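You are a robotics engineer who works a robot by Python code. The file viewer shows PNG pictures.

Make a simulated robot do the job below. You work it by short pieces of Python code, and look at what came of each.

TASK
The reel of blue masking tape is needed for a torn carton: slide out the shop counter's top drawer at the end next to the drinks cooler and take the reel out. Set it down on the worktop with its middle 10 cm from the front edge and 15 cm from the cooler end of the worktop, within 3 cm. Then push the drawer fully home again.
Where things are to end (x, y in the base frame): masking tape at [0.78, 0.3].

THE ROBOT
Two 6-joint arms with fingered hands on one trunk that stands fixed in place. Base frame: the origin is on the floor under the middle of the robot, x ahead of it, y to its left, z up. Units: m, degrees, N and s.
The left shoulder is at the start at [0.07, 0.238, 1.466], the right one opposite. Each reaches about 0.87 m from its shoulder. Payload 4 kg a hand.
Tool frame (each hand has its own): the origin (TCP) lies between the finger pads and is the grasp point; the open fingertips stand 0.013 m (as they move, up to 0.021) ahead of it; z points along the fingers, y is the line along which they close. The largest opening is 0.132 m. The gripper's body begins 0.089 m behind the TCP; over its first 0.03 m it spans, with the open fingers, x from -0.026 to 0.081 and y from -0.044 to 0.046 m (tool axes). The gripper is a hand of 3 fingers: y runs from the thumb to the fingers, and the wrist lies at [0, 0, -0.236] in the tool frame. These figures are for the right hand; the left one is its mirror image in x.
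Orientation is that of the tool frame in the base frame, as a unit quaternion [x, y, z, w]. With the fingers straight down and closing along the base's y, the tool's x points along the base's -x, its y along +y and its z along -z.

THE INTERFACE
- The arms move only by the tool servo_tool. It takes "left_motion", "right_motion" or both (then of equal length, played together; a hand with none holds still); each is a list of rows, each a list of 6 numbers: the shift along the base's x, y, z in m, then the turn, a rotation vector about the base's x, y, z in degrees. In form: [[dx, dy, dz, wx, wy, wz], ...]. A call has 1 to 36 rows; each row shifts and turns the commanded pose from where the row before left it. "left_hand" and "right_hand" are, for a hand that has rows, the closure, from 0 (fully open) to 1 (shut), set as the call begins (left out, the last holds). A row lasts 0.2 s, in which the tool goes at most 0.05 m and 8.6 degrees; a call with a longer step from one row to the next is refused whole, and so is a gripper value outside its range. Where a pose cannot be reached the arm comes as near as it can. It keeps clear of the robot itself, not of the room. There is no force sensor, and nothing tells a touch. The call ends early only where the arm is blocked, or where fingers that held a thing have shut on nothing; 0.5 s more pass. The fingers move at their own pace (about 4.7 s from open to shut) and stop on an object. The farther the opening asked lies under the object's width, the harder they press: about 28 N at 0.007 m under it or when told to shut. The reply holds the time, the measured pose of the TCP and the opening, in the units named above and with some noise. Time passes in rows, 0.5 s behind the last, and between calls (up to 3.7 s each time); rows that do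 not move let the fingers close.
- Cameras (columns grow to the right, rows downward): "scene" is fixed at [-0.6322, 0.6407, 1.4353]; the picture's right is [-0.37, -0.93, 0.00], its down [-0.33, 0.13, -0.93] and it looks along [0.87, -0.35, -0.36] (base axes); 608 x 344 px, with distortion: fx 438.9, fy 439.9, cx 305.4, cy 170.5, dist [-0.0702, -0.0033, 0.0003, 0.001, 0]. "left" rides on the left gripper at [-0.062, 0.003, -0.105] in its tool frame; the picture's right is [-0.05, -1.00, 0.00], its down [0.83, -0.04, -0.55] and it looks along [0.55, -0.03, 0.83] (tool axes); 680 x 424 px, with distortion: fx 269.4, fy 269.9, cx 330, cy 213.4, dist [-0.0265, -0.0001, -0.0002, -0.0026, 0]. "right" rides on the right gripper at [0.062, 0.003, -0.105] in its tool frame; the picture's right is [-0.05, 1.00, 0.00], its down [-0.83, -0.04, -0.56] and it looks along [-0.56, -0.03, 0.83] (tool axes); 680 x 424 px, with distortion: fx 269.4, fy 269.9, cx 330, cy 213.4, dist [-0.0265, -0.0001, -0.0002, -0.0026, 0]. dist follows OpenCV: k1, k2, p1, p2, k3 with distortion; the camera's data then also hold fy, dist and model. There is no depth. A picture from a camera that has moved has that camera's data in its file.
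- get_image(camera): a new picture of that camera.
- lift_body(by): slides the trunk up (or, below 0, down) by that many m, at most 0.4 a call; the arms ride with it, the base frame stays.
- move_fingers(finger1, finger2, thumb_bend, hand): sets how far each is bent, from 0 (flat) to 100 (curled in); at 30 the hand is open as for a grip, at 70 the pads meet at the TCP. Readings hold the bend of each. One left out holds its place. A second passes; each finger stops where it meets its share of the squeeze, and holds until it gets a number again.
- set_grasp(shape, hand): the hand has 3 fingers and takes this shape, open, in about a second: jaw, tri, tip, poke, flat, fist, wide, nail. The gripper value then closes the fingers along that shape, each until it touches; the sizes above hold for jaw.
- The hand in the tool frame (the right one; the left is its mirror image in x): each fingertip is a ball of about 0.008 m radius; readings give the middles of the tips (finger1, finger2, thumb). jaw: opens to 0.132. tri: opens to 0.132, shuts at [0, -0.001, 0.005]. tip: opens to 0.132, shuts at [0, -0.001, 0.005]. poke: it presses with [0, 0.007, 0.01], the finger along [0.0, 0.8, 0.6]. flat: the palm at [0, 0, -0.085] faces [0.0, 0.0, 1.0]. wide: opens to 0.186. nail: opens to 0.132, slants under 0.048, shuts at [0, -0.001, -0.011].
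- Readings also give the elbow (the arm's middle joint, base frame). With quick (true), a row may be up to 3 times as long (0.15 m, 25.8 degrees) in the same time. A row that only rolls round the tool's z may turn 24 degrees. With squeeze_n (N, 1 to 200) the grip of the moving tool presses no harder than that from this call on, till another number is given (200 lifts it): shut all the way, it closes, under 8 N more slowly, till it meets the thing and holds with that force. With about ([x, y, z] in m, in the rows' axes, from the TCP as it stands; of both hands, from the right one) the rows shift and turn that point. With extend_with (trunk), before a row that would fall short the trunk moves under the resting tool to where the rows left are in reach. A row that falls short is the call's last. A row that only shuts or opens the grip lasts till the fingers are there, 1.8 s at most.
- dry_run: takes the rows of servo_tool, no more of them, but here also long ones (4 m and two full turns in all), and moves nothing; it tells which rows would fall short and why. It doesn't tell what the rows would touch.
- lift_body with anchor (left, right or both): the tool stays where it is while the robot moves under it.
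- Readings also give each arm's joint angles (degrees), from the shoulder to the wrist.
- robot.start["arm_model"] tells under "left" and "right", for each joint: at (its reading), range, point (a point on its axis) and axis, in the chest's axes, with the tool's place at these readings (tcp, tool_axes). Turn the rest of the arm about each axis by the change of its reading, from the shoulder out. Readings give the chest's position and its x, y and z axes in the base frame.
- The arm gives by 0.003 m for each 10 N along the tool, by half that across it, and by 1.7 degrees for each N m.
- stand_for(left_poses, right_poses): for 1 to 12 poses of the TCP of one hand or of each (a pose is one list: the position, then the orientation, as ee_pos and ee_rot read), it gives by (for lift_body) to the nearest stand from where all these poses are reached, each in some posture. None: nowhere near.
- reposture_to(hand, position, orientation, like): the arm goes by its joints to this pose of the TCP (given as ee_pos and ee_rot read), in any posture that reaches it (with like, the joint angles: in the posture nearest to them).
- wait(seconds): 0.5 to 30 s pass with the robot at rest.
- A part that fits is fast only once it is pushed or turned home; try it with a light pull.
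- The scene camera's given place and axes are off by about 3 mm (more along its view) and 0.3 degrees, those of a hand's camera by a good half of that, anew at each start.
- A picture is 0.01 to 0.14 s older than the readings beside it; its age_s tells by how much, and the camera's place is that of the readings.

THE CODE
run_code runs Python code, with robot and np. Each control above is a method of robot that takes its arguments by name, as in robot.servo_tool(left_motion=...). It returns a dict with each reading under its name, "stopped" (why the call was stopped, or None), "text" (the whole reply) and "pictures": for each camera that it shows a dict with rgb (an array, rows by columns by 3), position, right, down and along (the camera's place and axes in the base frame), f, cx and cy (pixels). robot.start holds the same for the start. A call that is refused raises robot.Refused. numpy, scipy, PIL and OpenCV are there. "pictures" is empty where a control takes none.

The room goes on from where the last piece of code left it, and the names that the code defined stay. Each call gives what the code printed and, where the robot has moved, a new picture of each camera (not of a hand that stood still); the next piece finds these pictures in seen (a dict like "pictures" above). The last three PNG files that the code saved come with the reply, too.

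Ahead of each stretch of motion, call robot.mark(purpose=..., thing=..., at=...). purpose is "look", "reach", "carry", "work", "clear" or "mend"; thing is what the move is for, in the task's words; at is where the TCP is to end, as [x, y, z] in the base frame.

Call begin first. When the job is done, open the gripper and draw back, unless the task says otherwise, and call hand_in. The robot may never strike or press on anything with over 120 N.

Request:
begin()

```text
The code runs in /workdir/runs/start0.
clock: 0.0
left_ee_pos: [0.3302, 0.3538, 1.1349]
left_ee_rot: [0.0, 1.0, -0.001, -0.001]
left_grip_width: 0.1319
left_shape: jaw
left_bend: [30.0, 30.0, 30.0]
left_fingertips: [[-0.0119, 0.0745, 0.0054], [0.012, 0.0744, 0.005], [0.0002, -0.0742, 0.003]]
left_joint angles: [-15.6, 79.6, 0.0, 135.4, -108.4, 86.3, -45.4]
left_elbow: [0.0844, 0.5537, 1.4023]
right_ee_pos: [0.5446, -0.2377, 1.0307]
right_ee_rot: [0.0, 1.0, -0.001, -0.001]
right_grip_width: 0.1319
right_shape: jaw
right_bend: [30.0, 30.0, 30.0]
right_fingertips: [[0.0116, 0.0739, 0.005], [-0.0128, 0.0737, 0.0053], [-0.0002, -0.0744, 0.0039]]
right_joint angles: [25.5, 0.0, 0.0, 84.3, 0.0, -109.8, -90.0]
right_elbow: [0.2332, -0.235, 1.1897]
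trunk travel left (down, up): [-0.912, 0.028]
chest position: [0.0027, 0.002, 1.4666]
chest axes: [[1.0, 0.0, -0.0021], [0.0, 1.0, -0.0009], [0.0021, 0.0009, 1.0]]
at 0 s; pictures: scene, right, left
```

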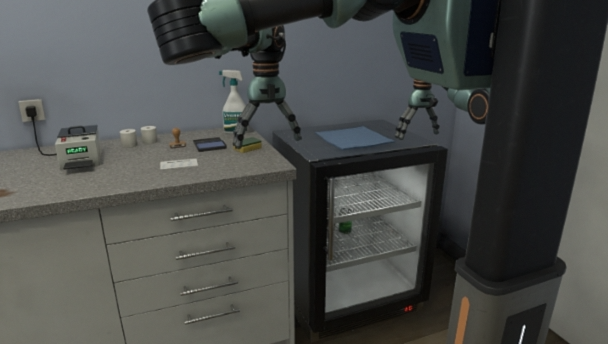

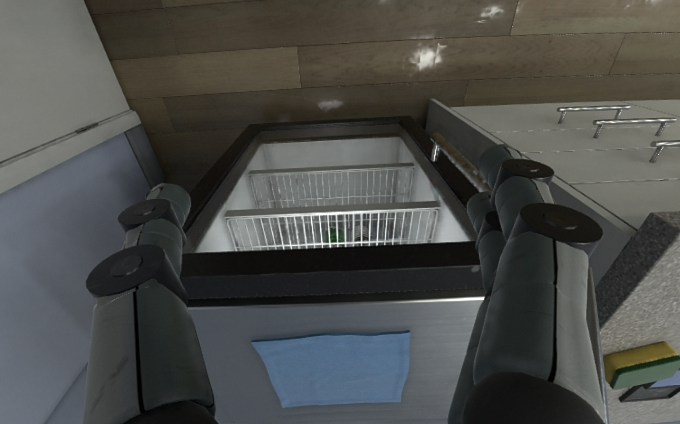

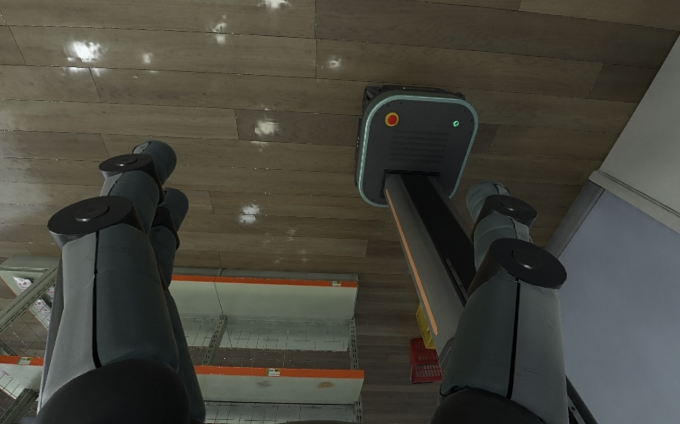

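```python
import numpy as np, cv2, json
from PIL import Image
S=robot.start
print(S.keys())
for k,v in S['pictures'].items():
    print(k,{a:(b if a!='rgb' else b.shape) for a,b in v.items()})
print(json.dumps(S['arm_model'],default=lambda o:np.array(o).tolist()))
def up(pic,box,s,name):
    im=Image.fromarray(pic['rgb']).crop(box); im=im.resize((im.width*s,im.height*s),Image.BICUBIC); im.save(name)
up(S['pictures']['scene'],(0,0,608,344),3,'a.png')
up(S['pictures']['scene'],(80,110,330,290),6,'b.png')
up(S['pictures']['right'],(400,60,680,424),4,'c.png')
```

```text
dict_keys(['stopped', 'text', 'clock', 'left_ee_pos', 'left_ee_rot', 'left_grip_width', 'left_shape', 'left_bend', 'left_fingertips', 'left_joint angles', 'left_elbow', 'right_ee_pos', 'right_ee_rot', 'right_grip_width', 'right_shape', 'right_bend', 'right_fingertips', 'right_joint angles', 'right_elbow', 'trunk travel left (down, up)', 'chest position', 'chest axes', 'pictures', 'arm_model'])
scene {'position': array([-0.6322,  0.6407,  1.4353]), 'right': array([-0.3721, -0.9282,  0.    ]), 'down': array([-0.3319,  0.133 , -0.9339]), 'along': array([ 0.8668, -0.3475, -0.3576]), 'f': 438.9, 'cx': 305.4, 'cy': 170.5, 'fy': 439.9, 'dist': array([-0.0702, -0.0033,  0.0003,  0.001 ,  0.    ]), 'model': 'radial', 'age_s': 0.02, 'rgb': (344, 608, 3)}
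right {'position': array([ 0.4829, -0.2325,  1.1359]), 'right': array([ 0.0499,  0.9987, -0.001 ]), 'down': array([ 0.831 , -0.041 ,  0.5547]), 'along': array([ 0.554 , -0.0285, -0.832 ]), 'f': 269.4, 'cx': 330.0, 'cy': 213.4, 'fy': 269.9, 'dist': array([-0.0265, -0.0001, -0.0002, -0.0026,  0.    ]), 'model': 'radial', 'age_s': 0.019, 'rgb': (424, 680, 3)}
left {'position': array([0.3913, 0.3552, 1.2406]), 'right': array([ 0.0516, -0.9987,  0.001 ]), 'down': array([-0.8299, -0.0423,  0.5563]), 'along': array([-0.5555, -0.0295, -0.831 ]), 'f': 269.4, 'cx': 330.0, 'cy': 213.4, 'fy': 269.9, 'dist': array([-0.0265, -0.0001, -0.0002, -0.0026,  0.    ]), 'model': 'radial', 'age_s': 0.018, 'rgb': (424, 680, 3)}
{"left": {"at": [-15.56, 79.55, 0.0, 135.41, -108.35, 86.3, -45.44], "range": [[-66.0, 170.0], [-23.0, 147.0], [0.0, 0.0], [2.0, 144.0], [-164.0, 164.0], [-115.0, 115.0], [-172.0, 172.0]], "point": [[0.0669, 0.1665, 0.0007], [0.0669, 0.2363, 0.0008], [0.0623, 0.3309, -0.0159], [0.0803, 0.5516, -0.0629], [0.1716, 0.5016, -0.0786], [0.3241, 0.3514, -0.0921], [0.3243, 0.3514, -0.1471]], "axis": [[0.0, -1.0, -0.0009], [0.9639, 0.0002, -0.2663], [0.0, 0.0, 0.0], [-0.2618, -0.1805, -0.9481], [-0.7111, 0.7003, 0.0631], [0.7018, 0.7124, 0.0027], [-0.0029, -0.0009, 1.0]], "slides": [false, false, false, false, false, false, false], "tcp": [0.3248, 0.3516, -0.3285], "tool_axes": [[-1.0, 0.0002, -0.0029], [0.0002, 1.0, 0.0009], [0.0029, 0.0009, -1.0]]}, "right": {"at": [25.48, 0.01, 0.0, 84.35, 0.01, -109.76, -89.98], "range": [[-66.0, 170.0], [-23.0, 147.0], [0.0, 0.0], [2.0, 144.0], [-164.0, 164.0], [-115.0, 115.0], [-172.0, 172.0]], "point": [[0.0669, -0.1692, 0.0004], [0.0669, -0.239, 0.0004], [0.1084, -0.2389, -0.0864], [0.2324, -0.2388, -0.2758], [0.3375, -0.2388, -0.2695], [0.5391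, -0.2389, -0.1963], [0.5393, -0.2389, -0.2513]], "axis": [[0.0, -1.0, -0.0009], [-0.9018, 0.0004, -0.4321], [0.0, 0.0, 0.0], [-0.0001, -1.0, -0.0007], [0.94, -0.0003, 0.3411], [0.0, -1.0, -0.0009], [0.0033, 0.0009, -1.0]], "slides": [false, false, false, false, false, false, false], "tcp": [0.5399, -0.2387, -0.4326], "tool_axes": [[-1.0, 0.0003, -0.0033], [0.0003, 1.0, 0.0009], [0.0033, 0.0009, -1.0]]}}
at 0 s; pictures: a.png, b.png, c.png
```

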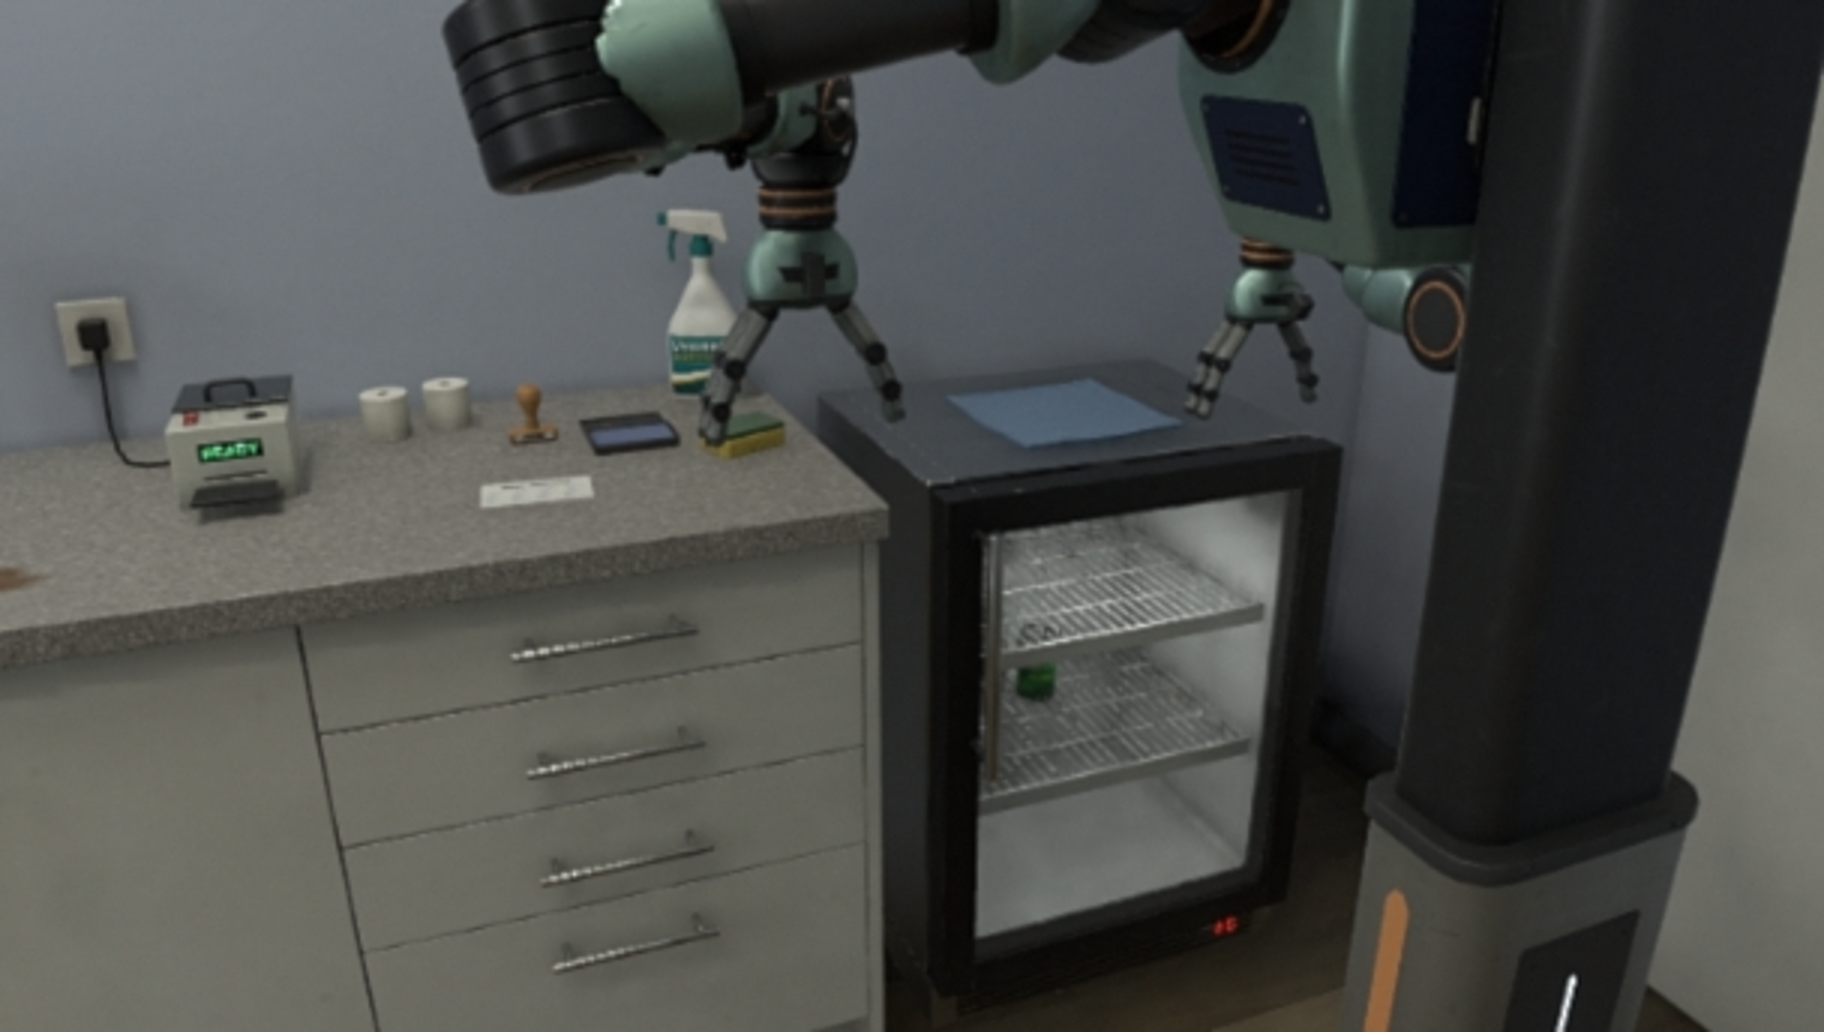

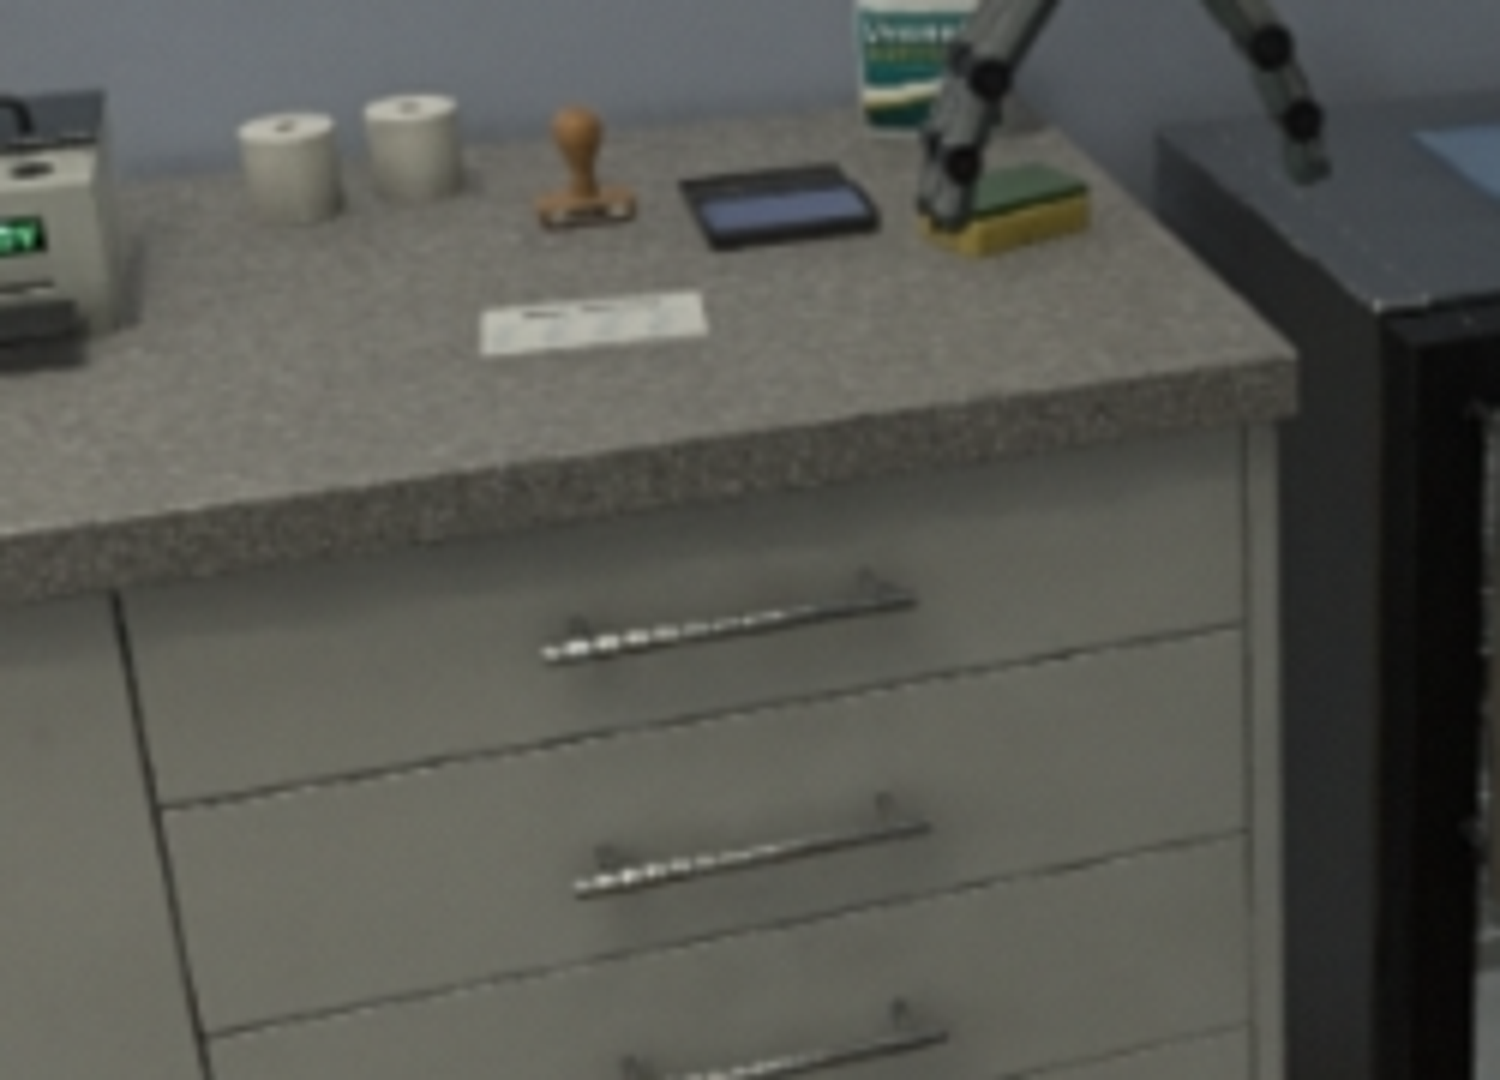

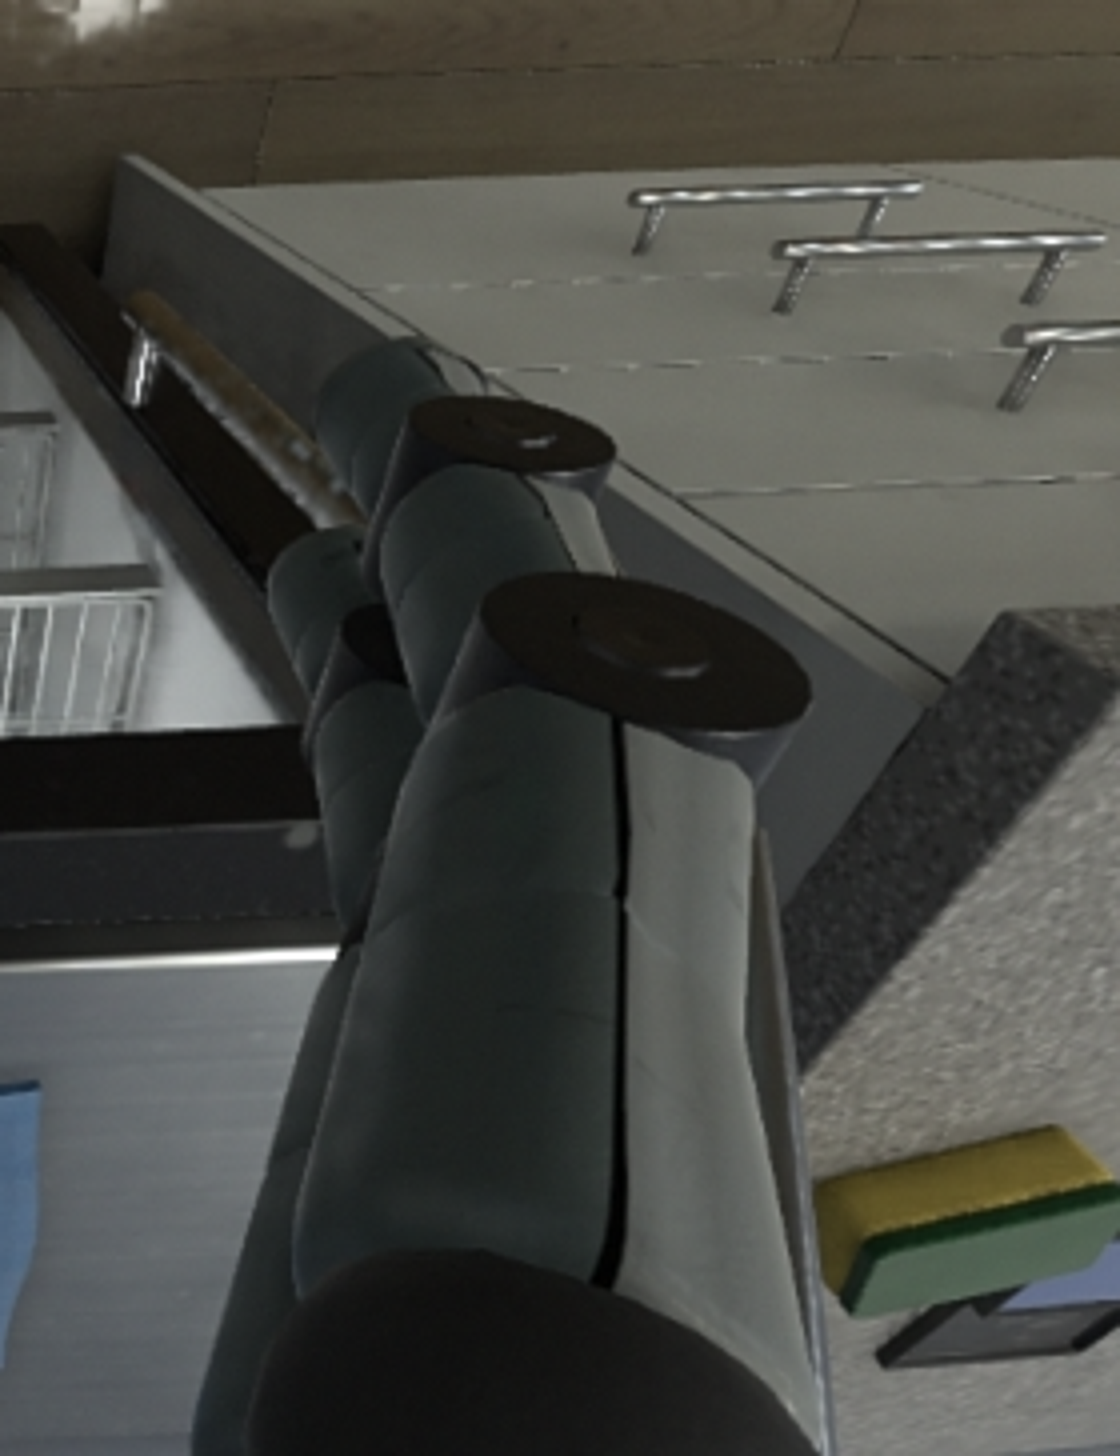

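```python
from scipy.spatial.transform import Rotation as R
def Kof(p): return np.array([[p['f'],0,p['cx']],[0,p.get('fy',p['f']),p['cy']],[0,0,1.]])
def ray(p,u,v):
    x=cv2.undistortPointsIter(np.array([[[u,v]]],float),Kof(p),np.array(p['dist'],float),None,None,(3,50,1e-9))[0,0]
    d=x[0]*np.array(p['right'])+x[1]*np.array(p['down'])+np.array(p['along'])
    return np.array(p['position'],float),d/np.linalg.norm(d)
def hit(p,u,v,ax,val):
    o,d=ray(p,u,v); return o+d*(val-o[ax])/d[ax]
def tri(*obs):
    A=np.zeros((3,3));b=np.zeros(3);rs=[ray(*o) for o in obs]
    for o,d in rs:
        M=np.eye(3)-np.outer(d,d);A+=M;b+=M@o
    X=np.linalg.solve(A,b)
    return X.round(4),[round(float(np.linalg.norm(np.cross(X-o,d))),4) for o,d in rs]
def proj(p,X):
    X=np.atleast_2d(np.array(X,float))-np.array(p['position'])
    c=np.stack([X@p['right'],X@p['down'],X@p['along']],1)
    return cv2.projectPoints(c,np.zeros(3),np.zeros(3),Kof(p),np.array(p['dist'],float))[0][:,0]
def cc(box,s,X,Y): return box[0]+(X+.5)/s-.5, box[1]+(Y+.5)/s-.5
sc=S['pictures']['scene'];rc=S['pictures']['right']
A=lambda X,Y:cc((0,0),3,X,Y); B=lambda X,Y:cc((80,110),6,X,Y); C=lambda X,Y:cc((400,60),4,X,Y)
print('corner bottom',tri((sc,*B(1296,412)),(rc,*C(1003,612))))
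print('corner top (x=.68)',hit(sc,*B(1296,353),0,0.68))
print('h4 right end',tri((sc,*A(719,931)),(rc,*C(630,198))))
print('h4 left end',tri((sc,*A(554,968)),(rc,*C(922,187))))
print('h3 right end',tri((sc,*A(714,846)),(rc,*C(775,249))))
print('h3 left end',tri((sc,*A(541,882)),(rc,*C(1106,239))))
print('h2 right end',tri((sc,*B(931,826)),(rc,*C(1005,337))))
print('h2 right post base',tri((sc,*B(884,800)),(rc,*C(1010,405))))
print('h3 right post base',tri((sc,*B(899,1007)),(rc,*C(783,308))))
print('gap 1/2 right',tri((sc,*B(1243,625)),(rc,*C(676,495))))
```

```text
corner bottom (array([0.6761, 0.1527, 0.8728]), [0.0004, 0.0004])
corner top (x=.68) [0.68       0.15071104 0.90668051]
h4 right end (array([0.6735, 0.3785, 0.3858]), [0.0006, 0.0006])
h4 left end (array([0.6695, 0.5784, 0.3927]), [0.0001, 0.0001])
h3 right end (array([0.6733, 0.3773, 0.5104]), [0.0002, 0.0002])
h3 left end (array([0.6709, 0.5798, 0.5146]), [0.0002, 0.0002])
h2 right end (array([0.6758, 0.3787, 0.6509]), [0.0002, 0.0002])
h2 right post base (array([0.7099, 0.3986, 0.654 ]), [0.0006, 0.0006])
h3 right post base (array([0.709 , 0.3991, 0.5109]), [0.0002, 0.0002])
gap 1/2 right (array([0.7138, 0.1742, 0.7243]), [0.0009, 0.0009])
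at 0 s; pictures: none, as the robot has not moved
```

```python
for x in (0.668,0.672,0.676):
    print(x,hit(sc,*B(916,600),0,x),hit(sc,*B(542,657),0,x))
for n,pt in dict(post_r=B(868,575),post_l=B(577,625),gap12_l=B(160,808),gap12_r=B(1243,625),top_l=B(115,592),top_r=B(1244,425),gap23_l=B(203,1037),gap23_r=B(1248,830)).items():
    print(n,hit(sc,*pt,0,0.707))
print('edge',hit(sc,*B(0,537),2,0.908),hit(sc,*B(1296,353),2,0.908),hit(sc,*B(1055,128),2,0.908))
for n,pt in dict(paper1=B(481,356),paper2=B(709,333),paper3=B(700,291),sponge=B(975,256),sponge2=B(1090,230),pad=B(715,250)).items(): print(n,hit(sc,*pt,2,0.908))
print(robot.start['text'])
print([m for m in dir(robot) if not m.startswith('_')])
```

```text
0.668 [0.668      0.37979865 0.79809753] [0.668      0.58065198 0.80071487]
0.672 [0.672     0.378996  0.7961372] [0.672      0.58046725 0.7987626 ]
0.676 [0.676      0.37819335 0.79417688] [0.676      0.58028252 0.79681034]
post_r [0.707      0.39815452 0.79920429]
post_l [0.707      0.55850504 0.7972755 ]
gap12_l [0.707      0.78297349 0.73040805]
gap12_r [0.707      0.17601637 0.72708762]
top_l [0.707      0.78469455 0.8566472 ]
top_r [0.707      0.17327487 0.85575398]
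gap23_l [0.707      0.78415846 0.58680425]
gap23_r [0.707      0.17514869 0.58579564]
edge [0.67562103 0.82847253 0.908     ] [0.67672462 0.1519341  0.908     ] [1.17910272 0.15165198 0.908     ]
paper1 [0.8455977 0.5853319 0.908    ]
paper2 [0.83473404 0.45732748 0.908     ]
paper3 [0.91143752 0.45081468 0.908     ]
sponge [0.9134128  0.27869321 0.908     ]
sponge2 [0.93699873 0.19642883 0.908     ]
pad [0.98757465 0.42971216 0.908     ]
clock: 0.0
left_ee_pos: [0.3302, 0.3538, 1.1349]
left_ee_rot: [0.0, 1.0, -0.001, -0.001]
left_grip_width: 0.1319
left_shape: jaw
left_bend: [30.0, 30.0, 30.0]
left_fingertips: [[-0.0119, 0.0745, 0.0054], [0.012, 0.0744, 0.005], [0.0002, -0.0742, 0.003]]
left_joint angles: [-15.6, 79.6, 0.0, 135.4, -108.4, 86.3, -45.4]
left_elbow: [0.0844, 0.5537, 1.4023]
right_ee_pos: [0.5446, -0.2377, 1.0307]
right_ee_rot: [0.0, 1.0, -0.001, -0.001]
right_grip_width: 0.1319
right_shape: jaw
right_bend: [30.0, 30.0, 30.0]
right_fingertips: [[0.0116, 0.0739, 0.005], [-0.0128, 0.0737, 0.0053], [-0.0002, -0.0744, 0.0039]]
right_joint angles: [25.5, 0.0, 0.0, 84.3, 0.0, -109.8, -90.0]
right_elbow: [0.2332, -0.235, 1.1897]
trunk travel left (down, up): [-0.912, 0.028]
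chest position: [0.0027, 0.002, 1.4666]
chest axes: [[1.0, 0.0, -0.0021], [0.0, 1.0, -0.0009], [0.0021, 0.0009, 1.0]]
['Refused', 'start']
at 0 s; pictures: none, as the robot has not moved
```

```python
from scipy.optimize import least_squares
AM=S['arm_model']['left']; CH0=np.array(S['chest position'])
def fk(q,chz=CH0[2],am=AM):
    Rm=np.eye(3);t=np.zeros(3);pts=[]
    for i in range(7):
        a=np.array(am['axis'][i]);p=np.array(am['point'][i])
        pts.append(Rm@p+t)
        if np.linalg.norm(a)<.5: continue
        r=R.from_rotvec(a/np.linalg.norm(a)*np.radians(q[i]-am['at'][i])).as_matrix()
        t=Rm@(p-r@p)+t;Rm=Rm@r
    ch=np.array([CH0[0],CH0[1],chz])
    return Rm@np.array(am['tcp'])+t+ch, Rm@np.array(am['tool_axes']).T, np.array(pts)+ch
IDX=[0,1,3,4,5,6]
def ik(p,Rt,q0,chz):
    lo=np.array(AM['range'])[IDX,0];hi=np.array(AM['range'])[IDX,1]
    def full(x):
        q=np.zeros(7);q[IDX]=x;return q
    def f(x):
        a,b,_=fk(full(x),chz);return np.r_[a-p,0.2*R.from_matrix(b@Rt.T).as_rotvec()]
    s=least_squares(f,np.clip(np.array(q0)[IDX],lo+1e-3,hi-1e-3),bounds=(lo,hi))
    return full(s.x),np.linalg.norm(s.fun)
def frame(z,y):
    z=np.array(z,float);z/=np.linalg.norm(z);y=np.array(y,float);y-=z*(y@z);y/=np.linalg.norm(y)
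    return np.stack([np.cross(y,z),y,z],1)
def Rh(t,sg=1): return frame([np.cos(np.radians(t)),0,-np.sin(np.radians(t))],[0,0,sg])
def Rd(t): return frame([np.sin(np.radians(t)),0,-np.cos(np.radians(t))],[0,1,0])
def sim(poses,q,chz,n=8,show=True):
    for (p0,R0),(p1,R1) in zip(poses[:-1],poses[1:]):
        rv=R.from_matrix(R1@R0.T).as_rotvec()
        for s in np.linspace(0,1,n+1)[1:]:
            p=np.array(p0)*(1-s)+np.array(p1)*s;Rt=R.from_rotvec(rv*s).as_matrix()@R0
            q,e=ik(p,Rt,q,chz)
            if show: print(p.round(3),q.round(0),round(e,4),'elbow',fk(q,chz)[2][3].round(2))
        if show: print('-')
    return q
q0=S['left_joint angles']
print(fk(q0)[0])
for sg in (1,-1):
    chz=1.25;p0=np.array(S['left_ee_pos'])+[0,0,chz-CH0[2]]
    print('sg',sg)
    sim([(p0,Rd(0)),([.58,.48,.83],Rh(20,sg)),([.675,.48,.797],Rh(20,sg)),([.33,.48,.797],Rh(20,sg))],q0,chz,n=5)
print('cooler top front left',tri((sc,*A(933,487)),(rc,*(500,268))))
print('cloth',tri((sc,*A(1024,446)),(rc,410,331)),tri((sc,*A(1183,423)),(rc,251,341)))
```

```text
[0.32746599 0.35401638 1.13800089]
sg 1
[0.38  0.379 0.901] [ -11.   55.    0.  134. -138.   99.  -73.] 0.0 elbow [0.06 0.5  1.07]
[0.43  0.404 0.883] [ -16.   50.    0.  130. -157.   85.  -93.] 0.0 elbow [0.04 0.48 1.05]
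[0.48  0.43  0.865] [ -20.   52.    0.  122. -164.   61. -107.] 0.0087 elbow [0.03 0.49 1.06]
[0.53  0.455 0.848] [ -18.   48.    0.  106. -164.   33. -130.] 0.0155 elbow [0.03 0.48 1.04]
[0.58 0.48 0.83] [ -11.   40.    0.   88. -148.    8. -172.] 0.009 elbow [0.05 0.44 1.  ]
-
[0.599 0.48  0.823] [  -7.   36.    0.   85. -152.   10. -172.] 0.0159 elbow [0.07 0.43 0.99]
[0.618 0.48  0.817] [  -3.   33.    0.   82. -156.   11. -172.] 0.0223 elbow [0.09 0.41 0.98]
[0.637 0.48  0.81 ] [   1.   29.    0.   78. -159.   11. -172.] 0.0282 elbow [0.11 0.4  0.97]
[0.656 0.48  0.804] [   6.   26.    0.   72. -163.   10. -172.] 0.0335 elbow [0.13 0.38 0.97]
[0.675 0.48  0.797] [  10.   24.    0.   68. -164.    9. -172.] 0.0385 elbow [0.15 0.37 0.97]
-
[0.606 0.48  0.797] [  -4.   31.    0.   80. -157.    8. -172.] 0.0236 elbow [0.08 0.41 0.98]
[0.537 0.48  0.797] [ -18.   40.    0.   87. -148.    1. -172.] 0.0068 elbow [0.02 0.44 1.01]
[0.468 0.48  0.797] [ -31.   47.    0.   91. -141.  -11. -172.] 0.0089 elbow [-0.02  0.47  1.05]
[0.399 0.48  0.797] [ -44.   52.    0.   92. -136.  -24. -172.] 0.0213 elbow [-0.04  0.49  1.09]
[0.33  0.48  0.797] [ -55.   54.    0.   92. -134.  -37. -172.] 0.029 elbow [-0.07  0.5   1.12]
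-
sg -1
[0.38  0.379 0.901] [ -24.   90.    0.  125. -103.   59.  -38.] 0.0159 elbow [0.1  0.56 1.24]
[0.43  0.404 0.883] [ -30.   90.    0.  115. -102.   36.  -31.] 0.0221 elbow [0.1  0.56 1.24]
[0.48  0.43  0.865] [ -41.   90.    0.  109. -122.    8.   -1.] 0.0035 elbow [0.09 0.56 1.23]
[0.53  0.455 0.848] [ -21.   57.    0.   99. -115.   16.  -22.] 0.0 elbow [0.03 0.51 1.08]
[0.58 0.48 0.83] [ -10.   40.    0.   86. -118.    7.  -22.] 0.0 elbow [0.06 0.45 1.  ]
-
[0.599 0.48  0.823] [  -5.   37.    0.   81. -108.    9.  -35.] 0.0 elbow [0.08 0.43 0.99]
[0.618 0.48  0.817] [  -1.   34.    0.   76. -102.   11.  -45.] 0.0 elbow [0.1  0.42 0.99]
[0.637 0.48  0.81 ] [  4.  32.   0.  70. -96.  13. -54.] 0.0 elbow [0.12 0.41 0.98]
[0.656 0.48  0.804] [  9.  30.   0.  64. -90.  14. -63.] 0.0 elbow [0.14 0.4  0.98]
[0.675 0.48  0.797] [ 14.  28.   0.  57. -84.  15. -72.] 0.0 elbow [0.17 0.39 0.98]
-
[0.606 0.48  0.797] [ -2.  34.   0.  74. -86.  10. -61.] 0.0 elbow [0.09 0.42 0.98]
[0.537 0.48  0.797] [-17.  40.   0.  86. -48.   3. -92.] 0.0 elbow [0.03 0.44 1.01]
[0.468 0.48  0.797] [ -31.   47.    0.   91.   39.   11. -172.] 0.009 elbow [-0.02  0.47  1.05]
[0.399 0.48  0.797] [ -44.   52.    0.   92.   44.   24. -172.] 0.0214 elbow [-0.04  0.49  1.09]
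[0.33  0.48  0.797] [ -55.   54.    0.   92.   46.   37. -172.] 0.0291 elbow [-0.07  0.5   1.12]
-
cooler top front left (array([0.8106, 0.0291, 0.8508]), [0.0209, 0.0209])
cloth (array([ 0.8853, -0.1233,  0.8828]), [0.0003, 0.0003]) (array([ 0.9037, -0.3865,  0.8805]), [0.0, 0.0])
at 0 s; pictures: none, as the robot has not moved
```

```python
print('cooler front',hit(sc,*A(933,487),2,0.88),hit(sc,*A(1340,447),2,0.87),hit(rc,330,252,2,0.87))
for chz in (1.22,1.25,1.28):
  for t in (5,10,15):
    q=np.array([14,28,0,57,-60,20,80.]);out=[]
    for x in np.linspace(.68,.33,15):
        q,e=ik(np.array([x,.479,.797]),Rh(t,1),q,chz);out.append(np.r_[q[IDX],e*1000])
    out=np.array(out)
    print(chz,t,out[0].round(),out[-1].round(),'min j6',abs(out[:,4]).min().round(),'max step',abs(np.diff(out[:,:6],axis=0)).max().round(),out[:,6].max().round(1))
  for t in (25,30,35):
    print('  place',t,ik(np.array([.78,.30,.925]),Rd(t),[50,5,0,30,0,-60,90],chz))
print(robot.stand_for(left_poses=[[.68,.479,.797,*R.from_matrix(Rh(10)).as_quat()],[.35,.479,.797,*R.from_matrix(Rh(10)).as_quat()],[.78,.3,.925,*R.from_matrix(Rd(30)).as_quat()]])['text'])
```

```text
cooler front [0.78853386 0.04998778 0.88      ] [ 0.75538488 -0.5488008   0.87      ] [ 0.72064361 -0.24462317  0.87      ]
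1.22 5 [ 15.  26.  50. -23.  23.  47.   0.] [-56.  49.  96.  53.  47.  -6.   0.] min j6 18.0 max step 10.0 0.0
1.22 10 [ 14.  27.  56. -41.  16.  66.   0.] [-60.  55. 100.  63.  45. -12.   0.] min j6 11.0 max step 17.0 0.0
1.22 15 [ 13.  29.  61. -72.  14.  97.   0.] [-65.  63. 105.  75.  45. -18.   0.] min j6 4.0 max step 44.0 0.0
  place 25 (array([ 62.70235261,   6.05310568,   0.        ,  39.27752128,
         4.94892138, -77.2976244 ,  85.21300213]), np.float64(1.880517184584743e-12))
  place 30 (array([ 56.41109302,   6.45053795,   0.        ,  49.60882333,
         5.98630644, -76.35332448,  85.71993938]), np.float64(2.040936160697757e-10))
  place 35 (array([ 51.30745006,   6.8374242 ,   0.        ,  57.1517861 ,
         6.87733238, -73.79655683,  86.16257246]), np.float64(1.3952164742357023e-09))
1.25 5 [ 20.  24.  38. -20.  30.  40.   0.] [-49.  42.  89.  42.  45.   1.   0.] min j6 23.0 max step 10.0 0.0
1.25 10 [ 17.  25.  46. -32.  22.  53.   0.] [-53.  47.  94.  50.  41.  -4.   0.] min j6 16.0 max step 11.0 0.0
1.25 15 [ 16.  26.  52. -54.  17.  76.   0.] [-57.  52.  98.  60.  37. -11.   0.] min j6 8.0 max step 21.0 0.0
  place 25 (array([ 61.76198465,   5.94208433,   0.        ,  35.65851513,
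         5.02555806, -72.74774964,  84.95599305]), np.float64(2.6853228194672426e-11))
  place 30 (array([ 55.06972744,   6.3198911 ,   0.        ,  46.6655352 ,
         6.05937859, -72.07975795,  85.45888882]), np.float64(4.2059343831569465e-12))
  place 35 (array([ 49.83277436,   6.68023202,   0.        ,  54.36086057,
         6.9380416 , -69.54416027,  85.86630517]), np.float64(8.124477727872579e-10))
1.28 5 [ 33.  22.  11. -19.  44.  32.   3.] [ 2. 27.  2. -3. 98. 28. 74.] min j6 44.0 max step 9.0 74.0
1.28 10 [ 24.  23.  30. -26.  30.  42.   0.] [-47.  40.  86.  38.  40.   4.   0.] min j6 21.0 max step 12.0 0.0
1.28 15 [ 21.  24.  40. -40.  22.  58.   0.] [-50.  44.  91.  46.  34.  -2.   0.] min j6 13.0 max step 12.0 0.0
  place 25 (array([ 61.89589949,   5.79822947,   0.        ,  29.97905008,
         5.07218938, -67.21296908,  84.55731873]), np.float64(1.886417025264107e-08))
  place 30 (array([ 54.36866401,   6.15814835,   0.        ,  42.54910429,
         6.12673908, -67.27565395,  85.09331385]), np.float64(9.242799147384456e-13))
  place 35 (array([ 48.88825907,   6.4914568 ,   0.        ,  50.63671303,
         7.0078194 , -64.89177385,  85.46905468]), np.float64(6.396806210970447e-11))
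by: None
at 0 s; pictures: scene
```

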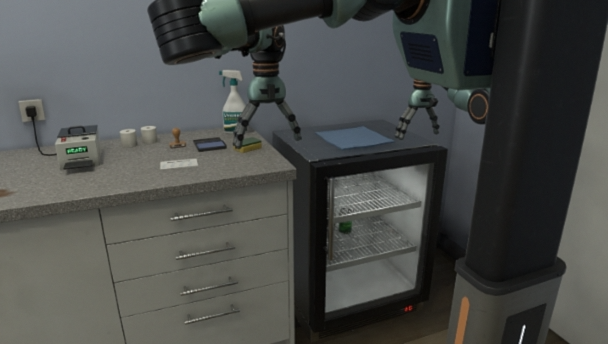

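```python
def P(p,Rm): return [*map(float,p),*map(float,R.from_matrix(Rm).as_quat())]
for n,ps in [('handle',P([.68,.479,.797],Rh(10))),('pull.45',P([.45,.479,.797],Rh(10))),('pull.40',P([.40,.479,.797],Rh(10))),('pull.35',P([.35,.479,.797],Rh(10))),('pull.30',P([.30,.479,.797],Rh(10)))]+[('place%d'%t,P([.78,.3,.925],Rd(t))) for t in (25,30,35,40,45,55)]:
    r=robot.stand_for(left_poses=[ps]);print(n,r['text'])
```

```text
handle by: -0.4
pull.45 by: -0.2
pull.40 by: -0.2
pull.35 by: -0.2
pull.30 by: -0.2
place25 by: None
place30 by: -0.3
place35 by: -0.3
place40 by: -0.3
place45 by: -0.3
place55 by: -0.4
at 0 s; pictures: scene
```

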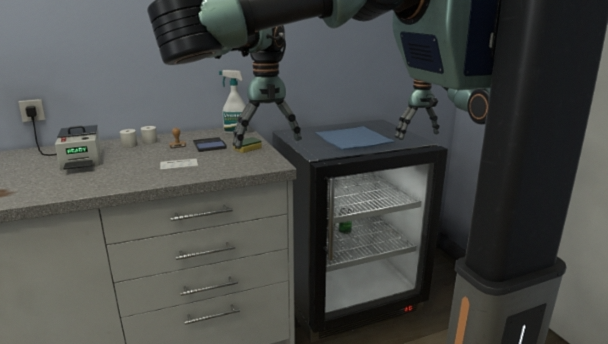

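```python
def rows_of(poses):
    out=[]
    for (p0,R0),(p1,R1) in zip(poses[:-1],poses[1:]):
        out.append([*map(float,np.array(p1)-np.array(p0)),*map(float,np.degrees(R.from_matrix(R1@R0.T).as_rotvec()))])
    return out
def lim(rows):
    r=np.array(rows);return len(r),np.linalg.norm(r[:,:3],axis=1).max().round(4),np.linalg.norm(r[:,3:],axis=1).max().round(2)
def ease(n,a=0.25):
    t=(np.arange(n)+.5)/n;v=np.minimum(1,np.minimum(t,1-t)/a);return np.r_[0,np.cumsum(v)/v.sum()]
def line(p0,R0,p1,R1,n,a=.25):
    rv=R.from_matrix(R1@R0.T).as_rotvec()
    return [(np.array(p0)*(1-s)+np.array(p1)*s,R.from_rotvec(rv*s).as_matrix()@R0) for s in ease(n,a)]
def track(poses,q,chz,every=1):
    for i,(p,Rt) in enumerate(poses):
        q,e=ik(np.array(p),Rt,q,chz)
        if i%every==0 or i==len(poses)-1: print(i,np.round(p,3),'z',Rt[:,2].round(2),q[IDX].round(0),round(e,4),'elbow',fk(q,chz)[2][3].round(2))
    return q
def pose(r): return np.array(r['left_ee_pos']),R.from_quat(r['left_ee_rot']).as_matrix()
BY=-0.23;chz=CH0[2]+BY
p0,R0=pose(S);p0=p0+[0,0,BY]
RH=Rh(10);H=np.array([.673,.479,.797]);pre=H-RH[:,2]*0.085
qpre,e=ik(pre,RH,[0,30,0,70,-20,15,50],chz);print(qpre,e)
qs,_=ik(p0,R0,q0,chz)
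for s in np.linspace(0,1,11):
    a,b,_=fk(qs*(1-s)+qpre*s,chz);print(a.round(3),b[:,2].round(2),b[:,1].round(2))
```

```text
[ -6.76272135  34.5387658    0.          76.42456851 -10.06277014
  10.98362313  44.43017364] 1.0841947313051925e-14
[0.33  0.354 0.905] [-0. -0. -1.] [-0.  1. -0.]
[0.345 0.312 0.896] [-0.01 -0.27 -0.96] [-0.28  0.93 -0.26]
[0.369 0.276 0.901] [ 0.04 -0.51 -0.86] [-0.55  0.71 -0.45]
[0.402 0.252 0.915] [ 0.14 -0.7  -0.7 ] [-0.76  0.38 -0.53]
[0.442 0.244 0.934] [ 0.28 -0.82 -0.51] [-0.88 -0.01 -0.47]
[0.486 0.256 0.951] [ 0.45 -0.84 -0.32] [-0.89 -0.38 -0.26]
[0.529 0.286 0.958] [ 0.63 -0.76 -0.15] [-0.77 -0.64  0.04]
[0.564 0.331 0.95 ] [ 0.79 -0.62 -0.05] [-0.55 -0.73  0.4 ]
[0.589 0.384 0.923] [ 0.91 -0.42 -0.01] [-0.28 -0.64  0.71]
[0.598 0.436 0.876] [ 0.98 -0.2  -0.06] [-0.02 -0.38  0.93]
[0.589 0.479 0.812] [ 0.98  0.   -0.17] [ 0.17 -0.    0.98]
at 0 s; pictures: none, as the robot has not moved
```

```python
def optpath(qa,qb,chz,n=12,wj=0.12,wr=0.2,extra=None):
    lo=np.array(AM['range'])[IDX,0]+4;hi=np.array(AM['range'])[IDX,1]-4
    hi[1]=max(78,qa[1]+.5)
    x0=np.array([qa[IDX]*(1-s)+qb[IDX]*s for s in np.linspace(0,1,n+1)[1:-1]])
    def Q(x):
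        q=np.zeros((n+1,7));q[0]=qa;q[-1]=qb;q[1:-1,IDX]=x.reshape(-1,6);return q
    cache={}
    def F(q):
        k=q.tobytes()
        if k not in cache: cache[k]=fk(q,chz)
        return cache[k]
    def f(x):
        q=Q(x);fs=[F(a) for a in q];r=[]
        for i in range(n):
            r+= [fs[i+1][0]-fs[i][0], wr*(fs[i+1][1]-fs[i][1]).ravel()/1.414, wj*np.radians(q[i+1]-q[i])]
        if extra: r+=[np.atleast_1d(extra(*a)) for a in fs[1:-1]]
        return np.concatenate(r)
    s=least_squares(f,np.clip(x0,lo+.01,hi-.01).ravel(),bounds=(np.tile(lo,n-1),np.tile(hi,n-1)),max_nfev=60)
    return Q(s.x)
from scipy.interpolate import CubicSpline
def resample(Qs,chz,n,a=.25):
    cs=CubicSpline(np.linspace(0,1,len(Qs)),Qs)
    return [fk(cs(s),chz)[:2] for s in ease(n,a)]
Q1=optpath(qs,qpre,chz)
path1=resample(Q1,chz,20,.2)
qq=track(path1,qs,chz)
rows1=rows_of(path1);print(lim(rows1))
print(robot.dry_run(left_motion=rows1+[[*(RH[:,2]*.095),0,0,0]]+[[-.05,0,0,0,0,0]]*7)['text'])
```

```text
0 [0.33  0.354 0.905] z [-0. -0. -1.] [ -13.   73.  134. -111.   92.  -48.] 0.0 elbow [0.08 0.55 1.14]
1 [0.332 0.354 0.904] z [-0.01 -0.02 -1.  ] [ -13.   73.  133. -110.   92.  -47.] 0.0 elbow [0.08 0.55 1.14]
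2 [0.337 0.355 0.902] z [-0.03 -0.07 -1.  ] [ -12.   73.  130. -107.   91.  -45.] 0.0 elbow [0.08 0.54 1.14]
3 [0.346 0.356 0.898] z [-0.06 -0.15 -0.99] [ -11.   72.  125. -101.   89.  -42.] 0.0 elbow [0.08 0.54 1.14]
4 [0.359 0.359 0.894] z [-0.07 -0.28 -0.96] [-10.  71. 119. -95.  86. -37.] 0.0 elbow [0.08 0.54 1.13]
5 [0.373 0.361 0.889] z [-0.06 -0.42 -0.91] [-10.  70. 111. -87.  83. -32.] 0.0 elbow [0.08 0.54 1.13]
6 [0.388 0.365 0.885] z [-0.01 -0.55 -0.84] [-10.  69. 104. -80.  80. -27.] 0.0 elbow [0.08 0.54 1.12]
7 [0.404 0.369 0.88 ] z [ 0.06 -0.65 -0.75] [-10.  67.  97. -73.  77. -22.] 0.0 elbow [0.08 0.53 1.11]
8 [0.421 0.373 0.876] z [ 0.16 -0.73 -0.66] [-11.  65.  92. -66.  73. -16.] 0.0 elbow [0.07 0.53 1.1 ]
9 [0.437 0.379 0.871] z [ 0.27 -0.78 -0.56] [-11.  62.  87. -59.  70. -11.] 0.0 elbow [0.07 0.52 1.09]
10 [0.454 0.386 0.867] z [ 0.39 -0.79 -0.46] [-12.  60.  83. -53.  66.  -5.] 0.0 elbow [0.07 0.52 1.07]
11 [0.472 0.394 0.861] z [ 0.52 -0.77 -0.37] [-12.  57.  80. -46.  61.   1.] 0.0 elbow [0.06 0.51 1.06]
12 [0.489 0.404 0.856] z [ 0.64 -0.72 -0.28] [-13.  54.  78. -40.  56.   7.] 0.0 elbow [0.06 0.5  1.05]
13 [0.507 0.415 0.85 ] z [ 0.75 -0.63 -0.21] [-13.  50.  76. -35.  50.  14.] 0.0 elbow [0.05 0.48 1.03]
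14 [0.524 0.426 0.843] z [ 0.84 -0.52 -0.16] [-13.  47.  76. -29.  43.  20.] 0.0 elbow [0.05 0.47 1.02]
15 [0.541 0.439 0.836] z [ 0.91 -0.4  -0.13] [-12.  43.  76. -24.  36.  26.] 0.0 elbow [0.05 0.46 1.  ]
16 [0.557 0.452 0.828] z [ 0.96 -0.26 -0.12] [-11.  40.  76. -20.  28.  32.] 0.0 elbow [0.05 0.45 0.99]
17 [0.571 0.464 0.821] z [ 0.98 -0.14 -0.13] [ -9.  38.  76. -15.  21.  38.] 0.0 elbow [0.06 0.43 0.98]
18 [0.581 0.472 0.816] z [ 0.99 -0.06 -0.15] [ -8.  36.  76. -12.  16.  41.] 0.0 elbow [0.06 0.43 0.98]
19 [0.587 0.477 0.813] z [ 0.99 -0.02 -0.17] [ -7.  35.  76. -11.  12.  44.] 0.0 elbow [0.07 0.42 0.97]
20 [0.589 0.479 0.812] z [ 0.98  0.   -0.17] [ -7.  35.  76. -10.  11.  44.] 0.0 elbow [0.07 0.42 0.97]
(20, np.float64(0.0225), np.float64(15.95))
every row is in reach
left fingertips at the last pose, as now bent (base frame): [[0.348, 0.466, 1.099], [0.348, 0.49, 1.099], [0.321, 0.478, 0.952]]
at 0 s; pictures: scene
```

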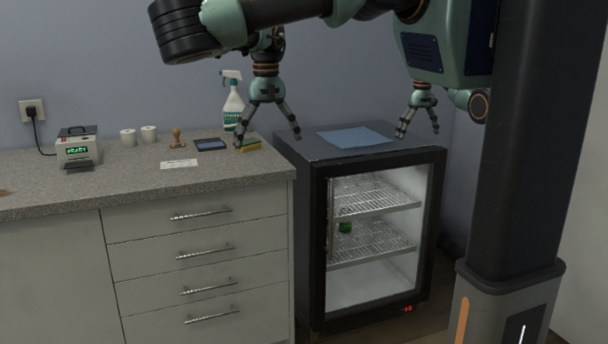

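```python
Rz=lambda a:R.from_euler('z',a,degrees=True).as_matrix()
for chz_ in (1.22,1.25,1.28):
 for t,yaw,fam in [(5,10,0),(5,15,0),(10,10,0),(10,15,0),(15,10,0),(15,15,0),(15,0,1),(20,0,1),(15,-5,1),(20,-5,1),(15,-10,1),(20,-10,1)]:
    q=np.array([14,28,0,57,-150,-20,10.]) if fam==0 else np.array([14,28,0,57,-70,20,-80.]);out=[]
    for x in np.linspace(.68,.36,12):
        q,e=ik(np.array([x,.47,.797]),Rz(yaw)@Rh(t,-1),q,chz_);out.append(np.r_[q[IDX],e*1000])
    out=np.array(out)
    print(chz_,t,yaw,fam,out[0].round(),out[-1].round(),'min j6',abs(out[:,4]).min().round(),'j5',out[:,3].min().round(),'step',abs(np.diff(out[:,:6],axis=0)).max().round(),out[:,6].max().round(1))
```

```text
1.22 5 10 0 [  12.   22.   58. -164.  -12.    6.    1.] [ -50.   41.  101. -114.  -40.  -23.    0.] min j6 11.0 j5 -164.0 step 12.0 1.4
1.22 5 15 0 [  12.   20.   60. -137.  -12.  -22.    0.] [ -49.   38.  103. -108.  -40.  -32.    0.] min j6 12.0 j5 -137.0 step 12.0 0.0
1.22 10 10 0 [  11.   23.   63. -164.   -3.    7.    0.] [ -53.   46.  106. -102.  -38.  -31.    0.] min j6 3.0 j5 -164.0 step 41.0 0.0
1.22 10 15 0 [ 11.  21.  65. -91.  -6. -67.   0.] [-51.  42. 107. -96. -38. -40.   0.] min j6 6.0 j5 -96.0 step 12.0 0.0
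1.22 15 10 0 [  11.   24.   67. -164.    5.    8.    0.] [-56.  52. 110. -90. -38. -39.   0.] min j6 1.0 j5 -164.0 step 109.0 25.4
1.22 15 15 0 [  12.   24.   66. -164.    5.    9.   16.] [-54.  48. 111. -83. -38. -47.   0.] min j6 1.0 j5 -164.0 step 111.0 49.6
1.22 15 0 1 [ 12.  28.  62. -76.  13. -79.   0.] [ -52.   54.   94.   46.   38. -172.   34.] min j6 3.0 j5 -77.0 step 54.0 34.4
1.22 20 0 1 [  12.   29.   65. -107.   16.  -48.    0.] [-64.  69. 109. -91. -40. -27.   0.] min j6 3.0 j5 -164.0 step 98.0 2.8
1.22 15 -5 1 [ 14.  29.  58. -67.  20. -88.   0.] [ -53.   57.   94.   46.   39. -172.   24.] min j6 9.0 j5 -67.0 step 29.0 23.8
1.22 20 -5 1 [ 14.  30.  62. -90.  21. -65.   0.] [ -56.   62.   96.   50.   36. -172.   31.] min j6 4.0 j5 -91.0 step 84.0 30.5
1.22 15 -10 1 [ 16.  31.  54. -63.  27. -94.   0.] [ -55.   61.   94.   46.   40. -172.   14.] min j6 16.0 j5 -63.0 step 21.0 13.6
1.22 20 -10 1 [ 16.  32.  57. -80.  27. -76.   0.] [ -58.   66.   96.   50.   38. -172.   21.] min j6 10.0 j5 -80.0 step 36.0 20.9
1.25 5 10 0 [  15.   19.   50. -164.  -17.    4.    8.] [ -45.   36.   94. -125.  -38.  -16.    0.] min j6 16.0 j5 -164.0 step 8.0 7.5
1.25 5 15 0 [  16.   18.   49. -154.  -18.   -7.    0.] [ -44.   32.   96. -118.  -38.  -24.    0.] min j6 16.0 j5 -154.0 step 9.0 0.0
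1.25 10 10 0 [  14.   21.   56. -164.   -8.    5.    5.] [ -48.   39.   99. -114.  -34.  -24.    0.] min j6 8.0 j5 -164.0 step 16.0 5.0
1.25 10 15 0 [  14.   19.   56. -136.   -9.  -23.    0.] [ -47.   36.  101. -107.  -35.  -33.    0.] min j6 9.0 j5 -136.0 step 16.0 0.0
1.25 15 10 0 [  13.   22.   59.  -52.    2. -106.    0.] [ -50.   44.  103. -101.  -31.  -33.    0.] min j6 1.0 j5 -101.0 step 36.0 0.0
1.25 15 15 0 [ 13.  20.  60. -64.  -5. -95.   0.] [-49.  40. 105. -93. -32. -43.   0.] min j6 5.0 j5 -93.0 step 10.0 0.0
1.25 15 0 1 [  15.   26.   54.  -56.   15. -103.    0.] [ -48.   48.   91.   41.   34. -172.   23.] min j6 8.0 j5 -56.0 step 27.0 22.6
1.25 20 0 1 [ 15.  27.  58. -88.  15. -70.   0.] [ -55.   55.  103. -106.  -29.  -21.    0.] min j6 2.0 j5 -125.0 step 64.0 0.0
1.25 15 -5 1 [  17.   27.   49.  -55.   23. -104.    0.] [ -49.   51.   92.   40.   34. -172.   11.] min j6 13.0 j5 -55.0 step 18.0 11.5
1.25 20 -5 1 [ 16.  28.  54. -77.  21. -82.   0.] [ -51.   55.   94.   44.   31. -172.   18.] min j6 7.0 j5 -77.0 step 34.0 17.7
1.25 15 -10 1 [  20.   28.   43.  -55.   31. -106.    0.] [ -51.   54.   93.   40.   35. -172.    1.] min j6 20.0 j5 -55.0 step 14.0 0.6
1.25 20 -10 1 [ 19.  29.  48. -71.  28. -90.   0.] [ -53.   58.   94.   44.   32. -172.    7.] min j6 14.0 j5 -71.0 step 23.0 7.3
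1.28 5 10 0 [  18.   17.   41. -164.  -22.    2.   15.] [ -40.   31.   86. -135.  -39.   -9.    0.] min j6 22.0 j5 -164.0 step 7.0 14.9
1.28 5 15 0 [  22.   17.   35. -164.  -26.    2.    0.] [ -40.   28.   88. -128.  -38.  -17.    0.] min j6 21.0 j5 -164.0 step 12.0 0.0
1.28 10 10 0 [  17.   18.   47. -164.  -14.    3.   11.] [ -43.   34.   92. -126.  -33.  -15.    0.] min j6 13.0 j5 -164.0 step 9.0 11.1
1.28 10 15 0 [  18.   18.   44. -157.  -16.   -4.    0.] [ -42.   31.   94. -118.  -33.  -25.    0.] min j6 13.0 j5 -157.0 step 11.0 0.0
1.28 15 10 0 [  16.   20.   52. -164.   -5.    3.    9.] [ -45.   37.   96. -114.  -28.  -25.    0.] min j6 5.0 j5 -164.0 step 23.0 8.7
1.28 15 15 0 [  16.   18.   51. -138.   -6.  -22.    0.] [ -45.   34.   98. -105.  -29.  -35.    0.] min j6 6.0 j5 -138.0 step 25.0 0.0
1.28 15 0 1 [  19.   24.   42.  -41.   20. -121.    0.] [ -44.   42.   88.   35.   32. -172.   11.] min j6 12.0 j5 -41.0 step 14.0 11.5
1.28 20 0 1 [ 18.  25.  48. -66.  16. -95.   0.] [ -46.   46.   91.   39.   27. -172.   17.] min j6 6.0 j5 -70.0 step 34.0 16.8
1.28 15 -5 1 [  22.   25.   36.  -45.   28. -119.    0.] [ -45.   45.   89.   34.   31. -172.    0.] min j6 18.0 j5 -45.0 step 12.0 0.0
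1.28 20 -5 1 [  20.   26.   43.  -63.   24. -100.    0.] [ -47.   49.   92.   38.   27. -172.    5.] min j6 12.0 j5 -64.0 step 20.0 5.5
1.28 15 -10 1 [  28.   26.   26.  -47.   37. -121.    0.] [ -44.   47.   86.   24.   34. -162.    0.] min j6 24.0 j5 -47.0 step 16.0 0.0
1.28 20 -10 1 [  24.   27.   36.  -61.   32. -105.    0.] [ -48.   51.   90.   31.   28. -166.    0.] min j6 18.0 j5 -62.0 step 15.0 0.0
at 0 s; pictures: none, as the robot has not moved
```

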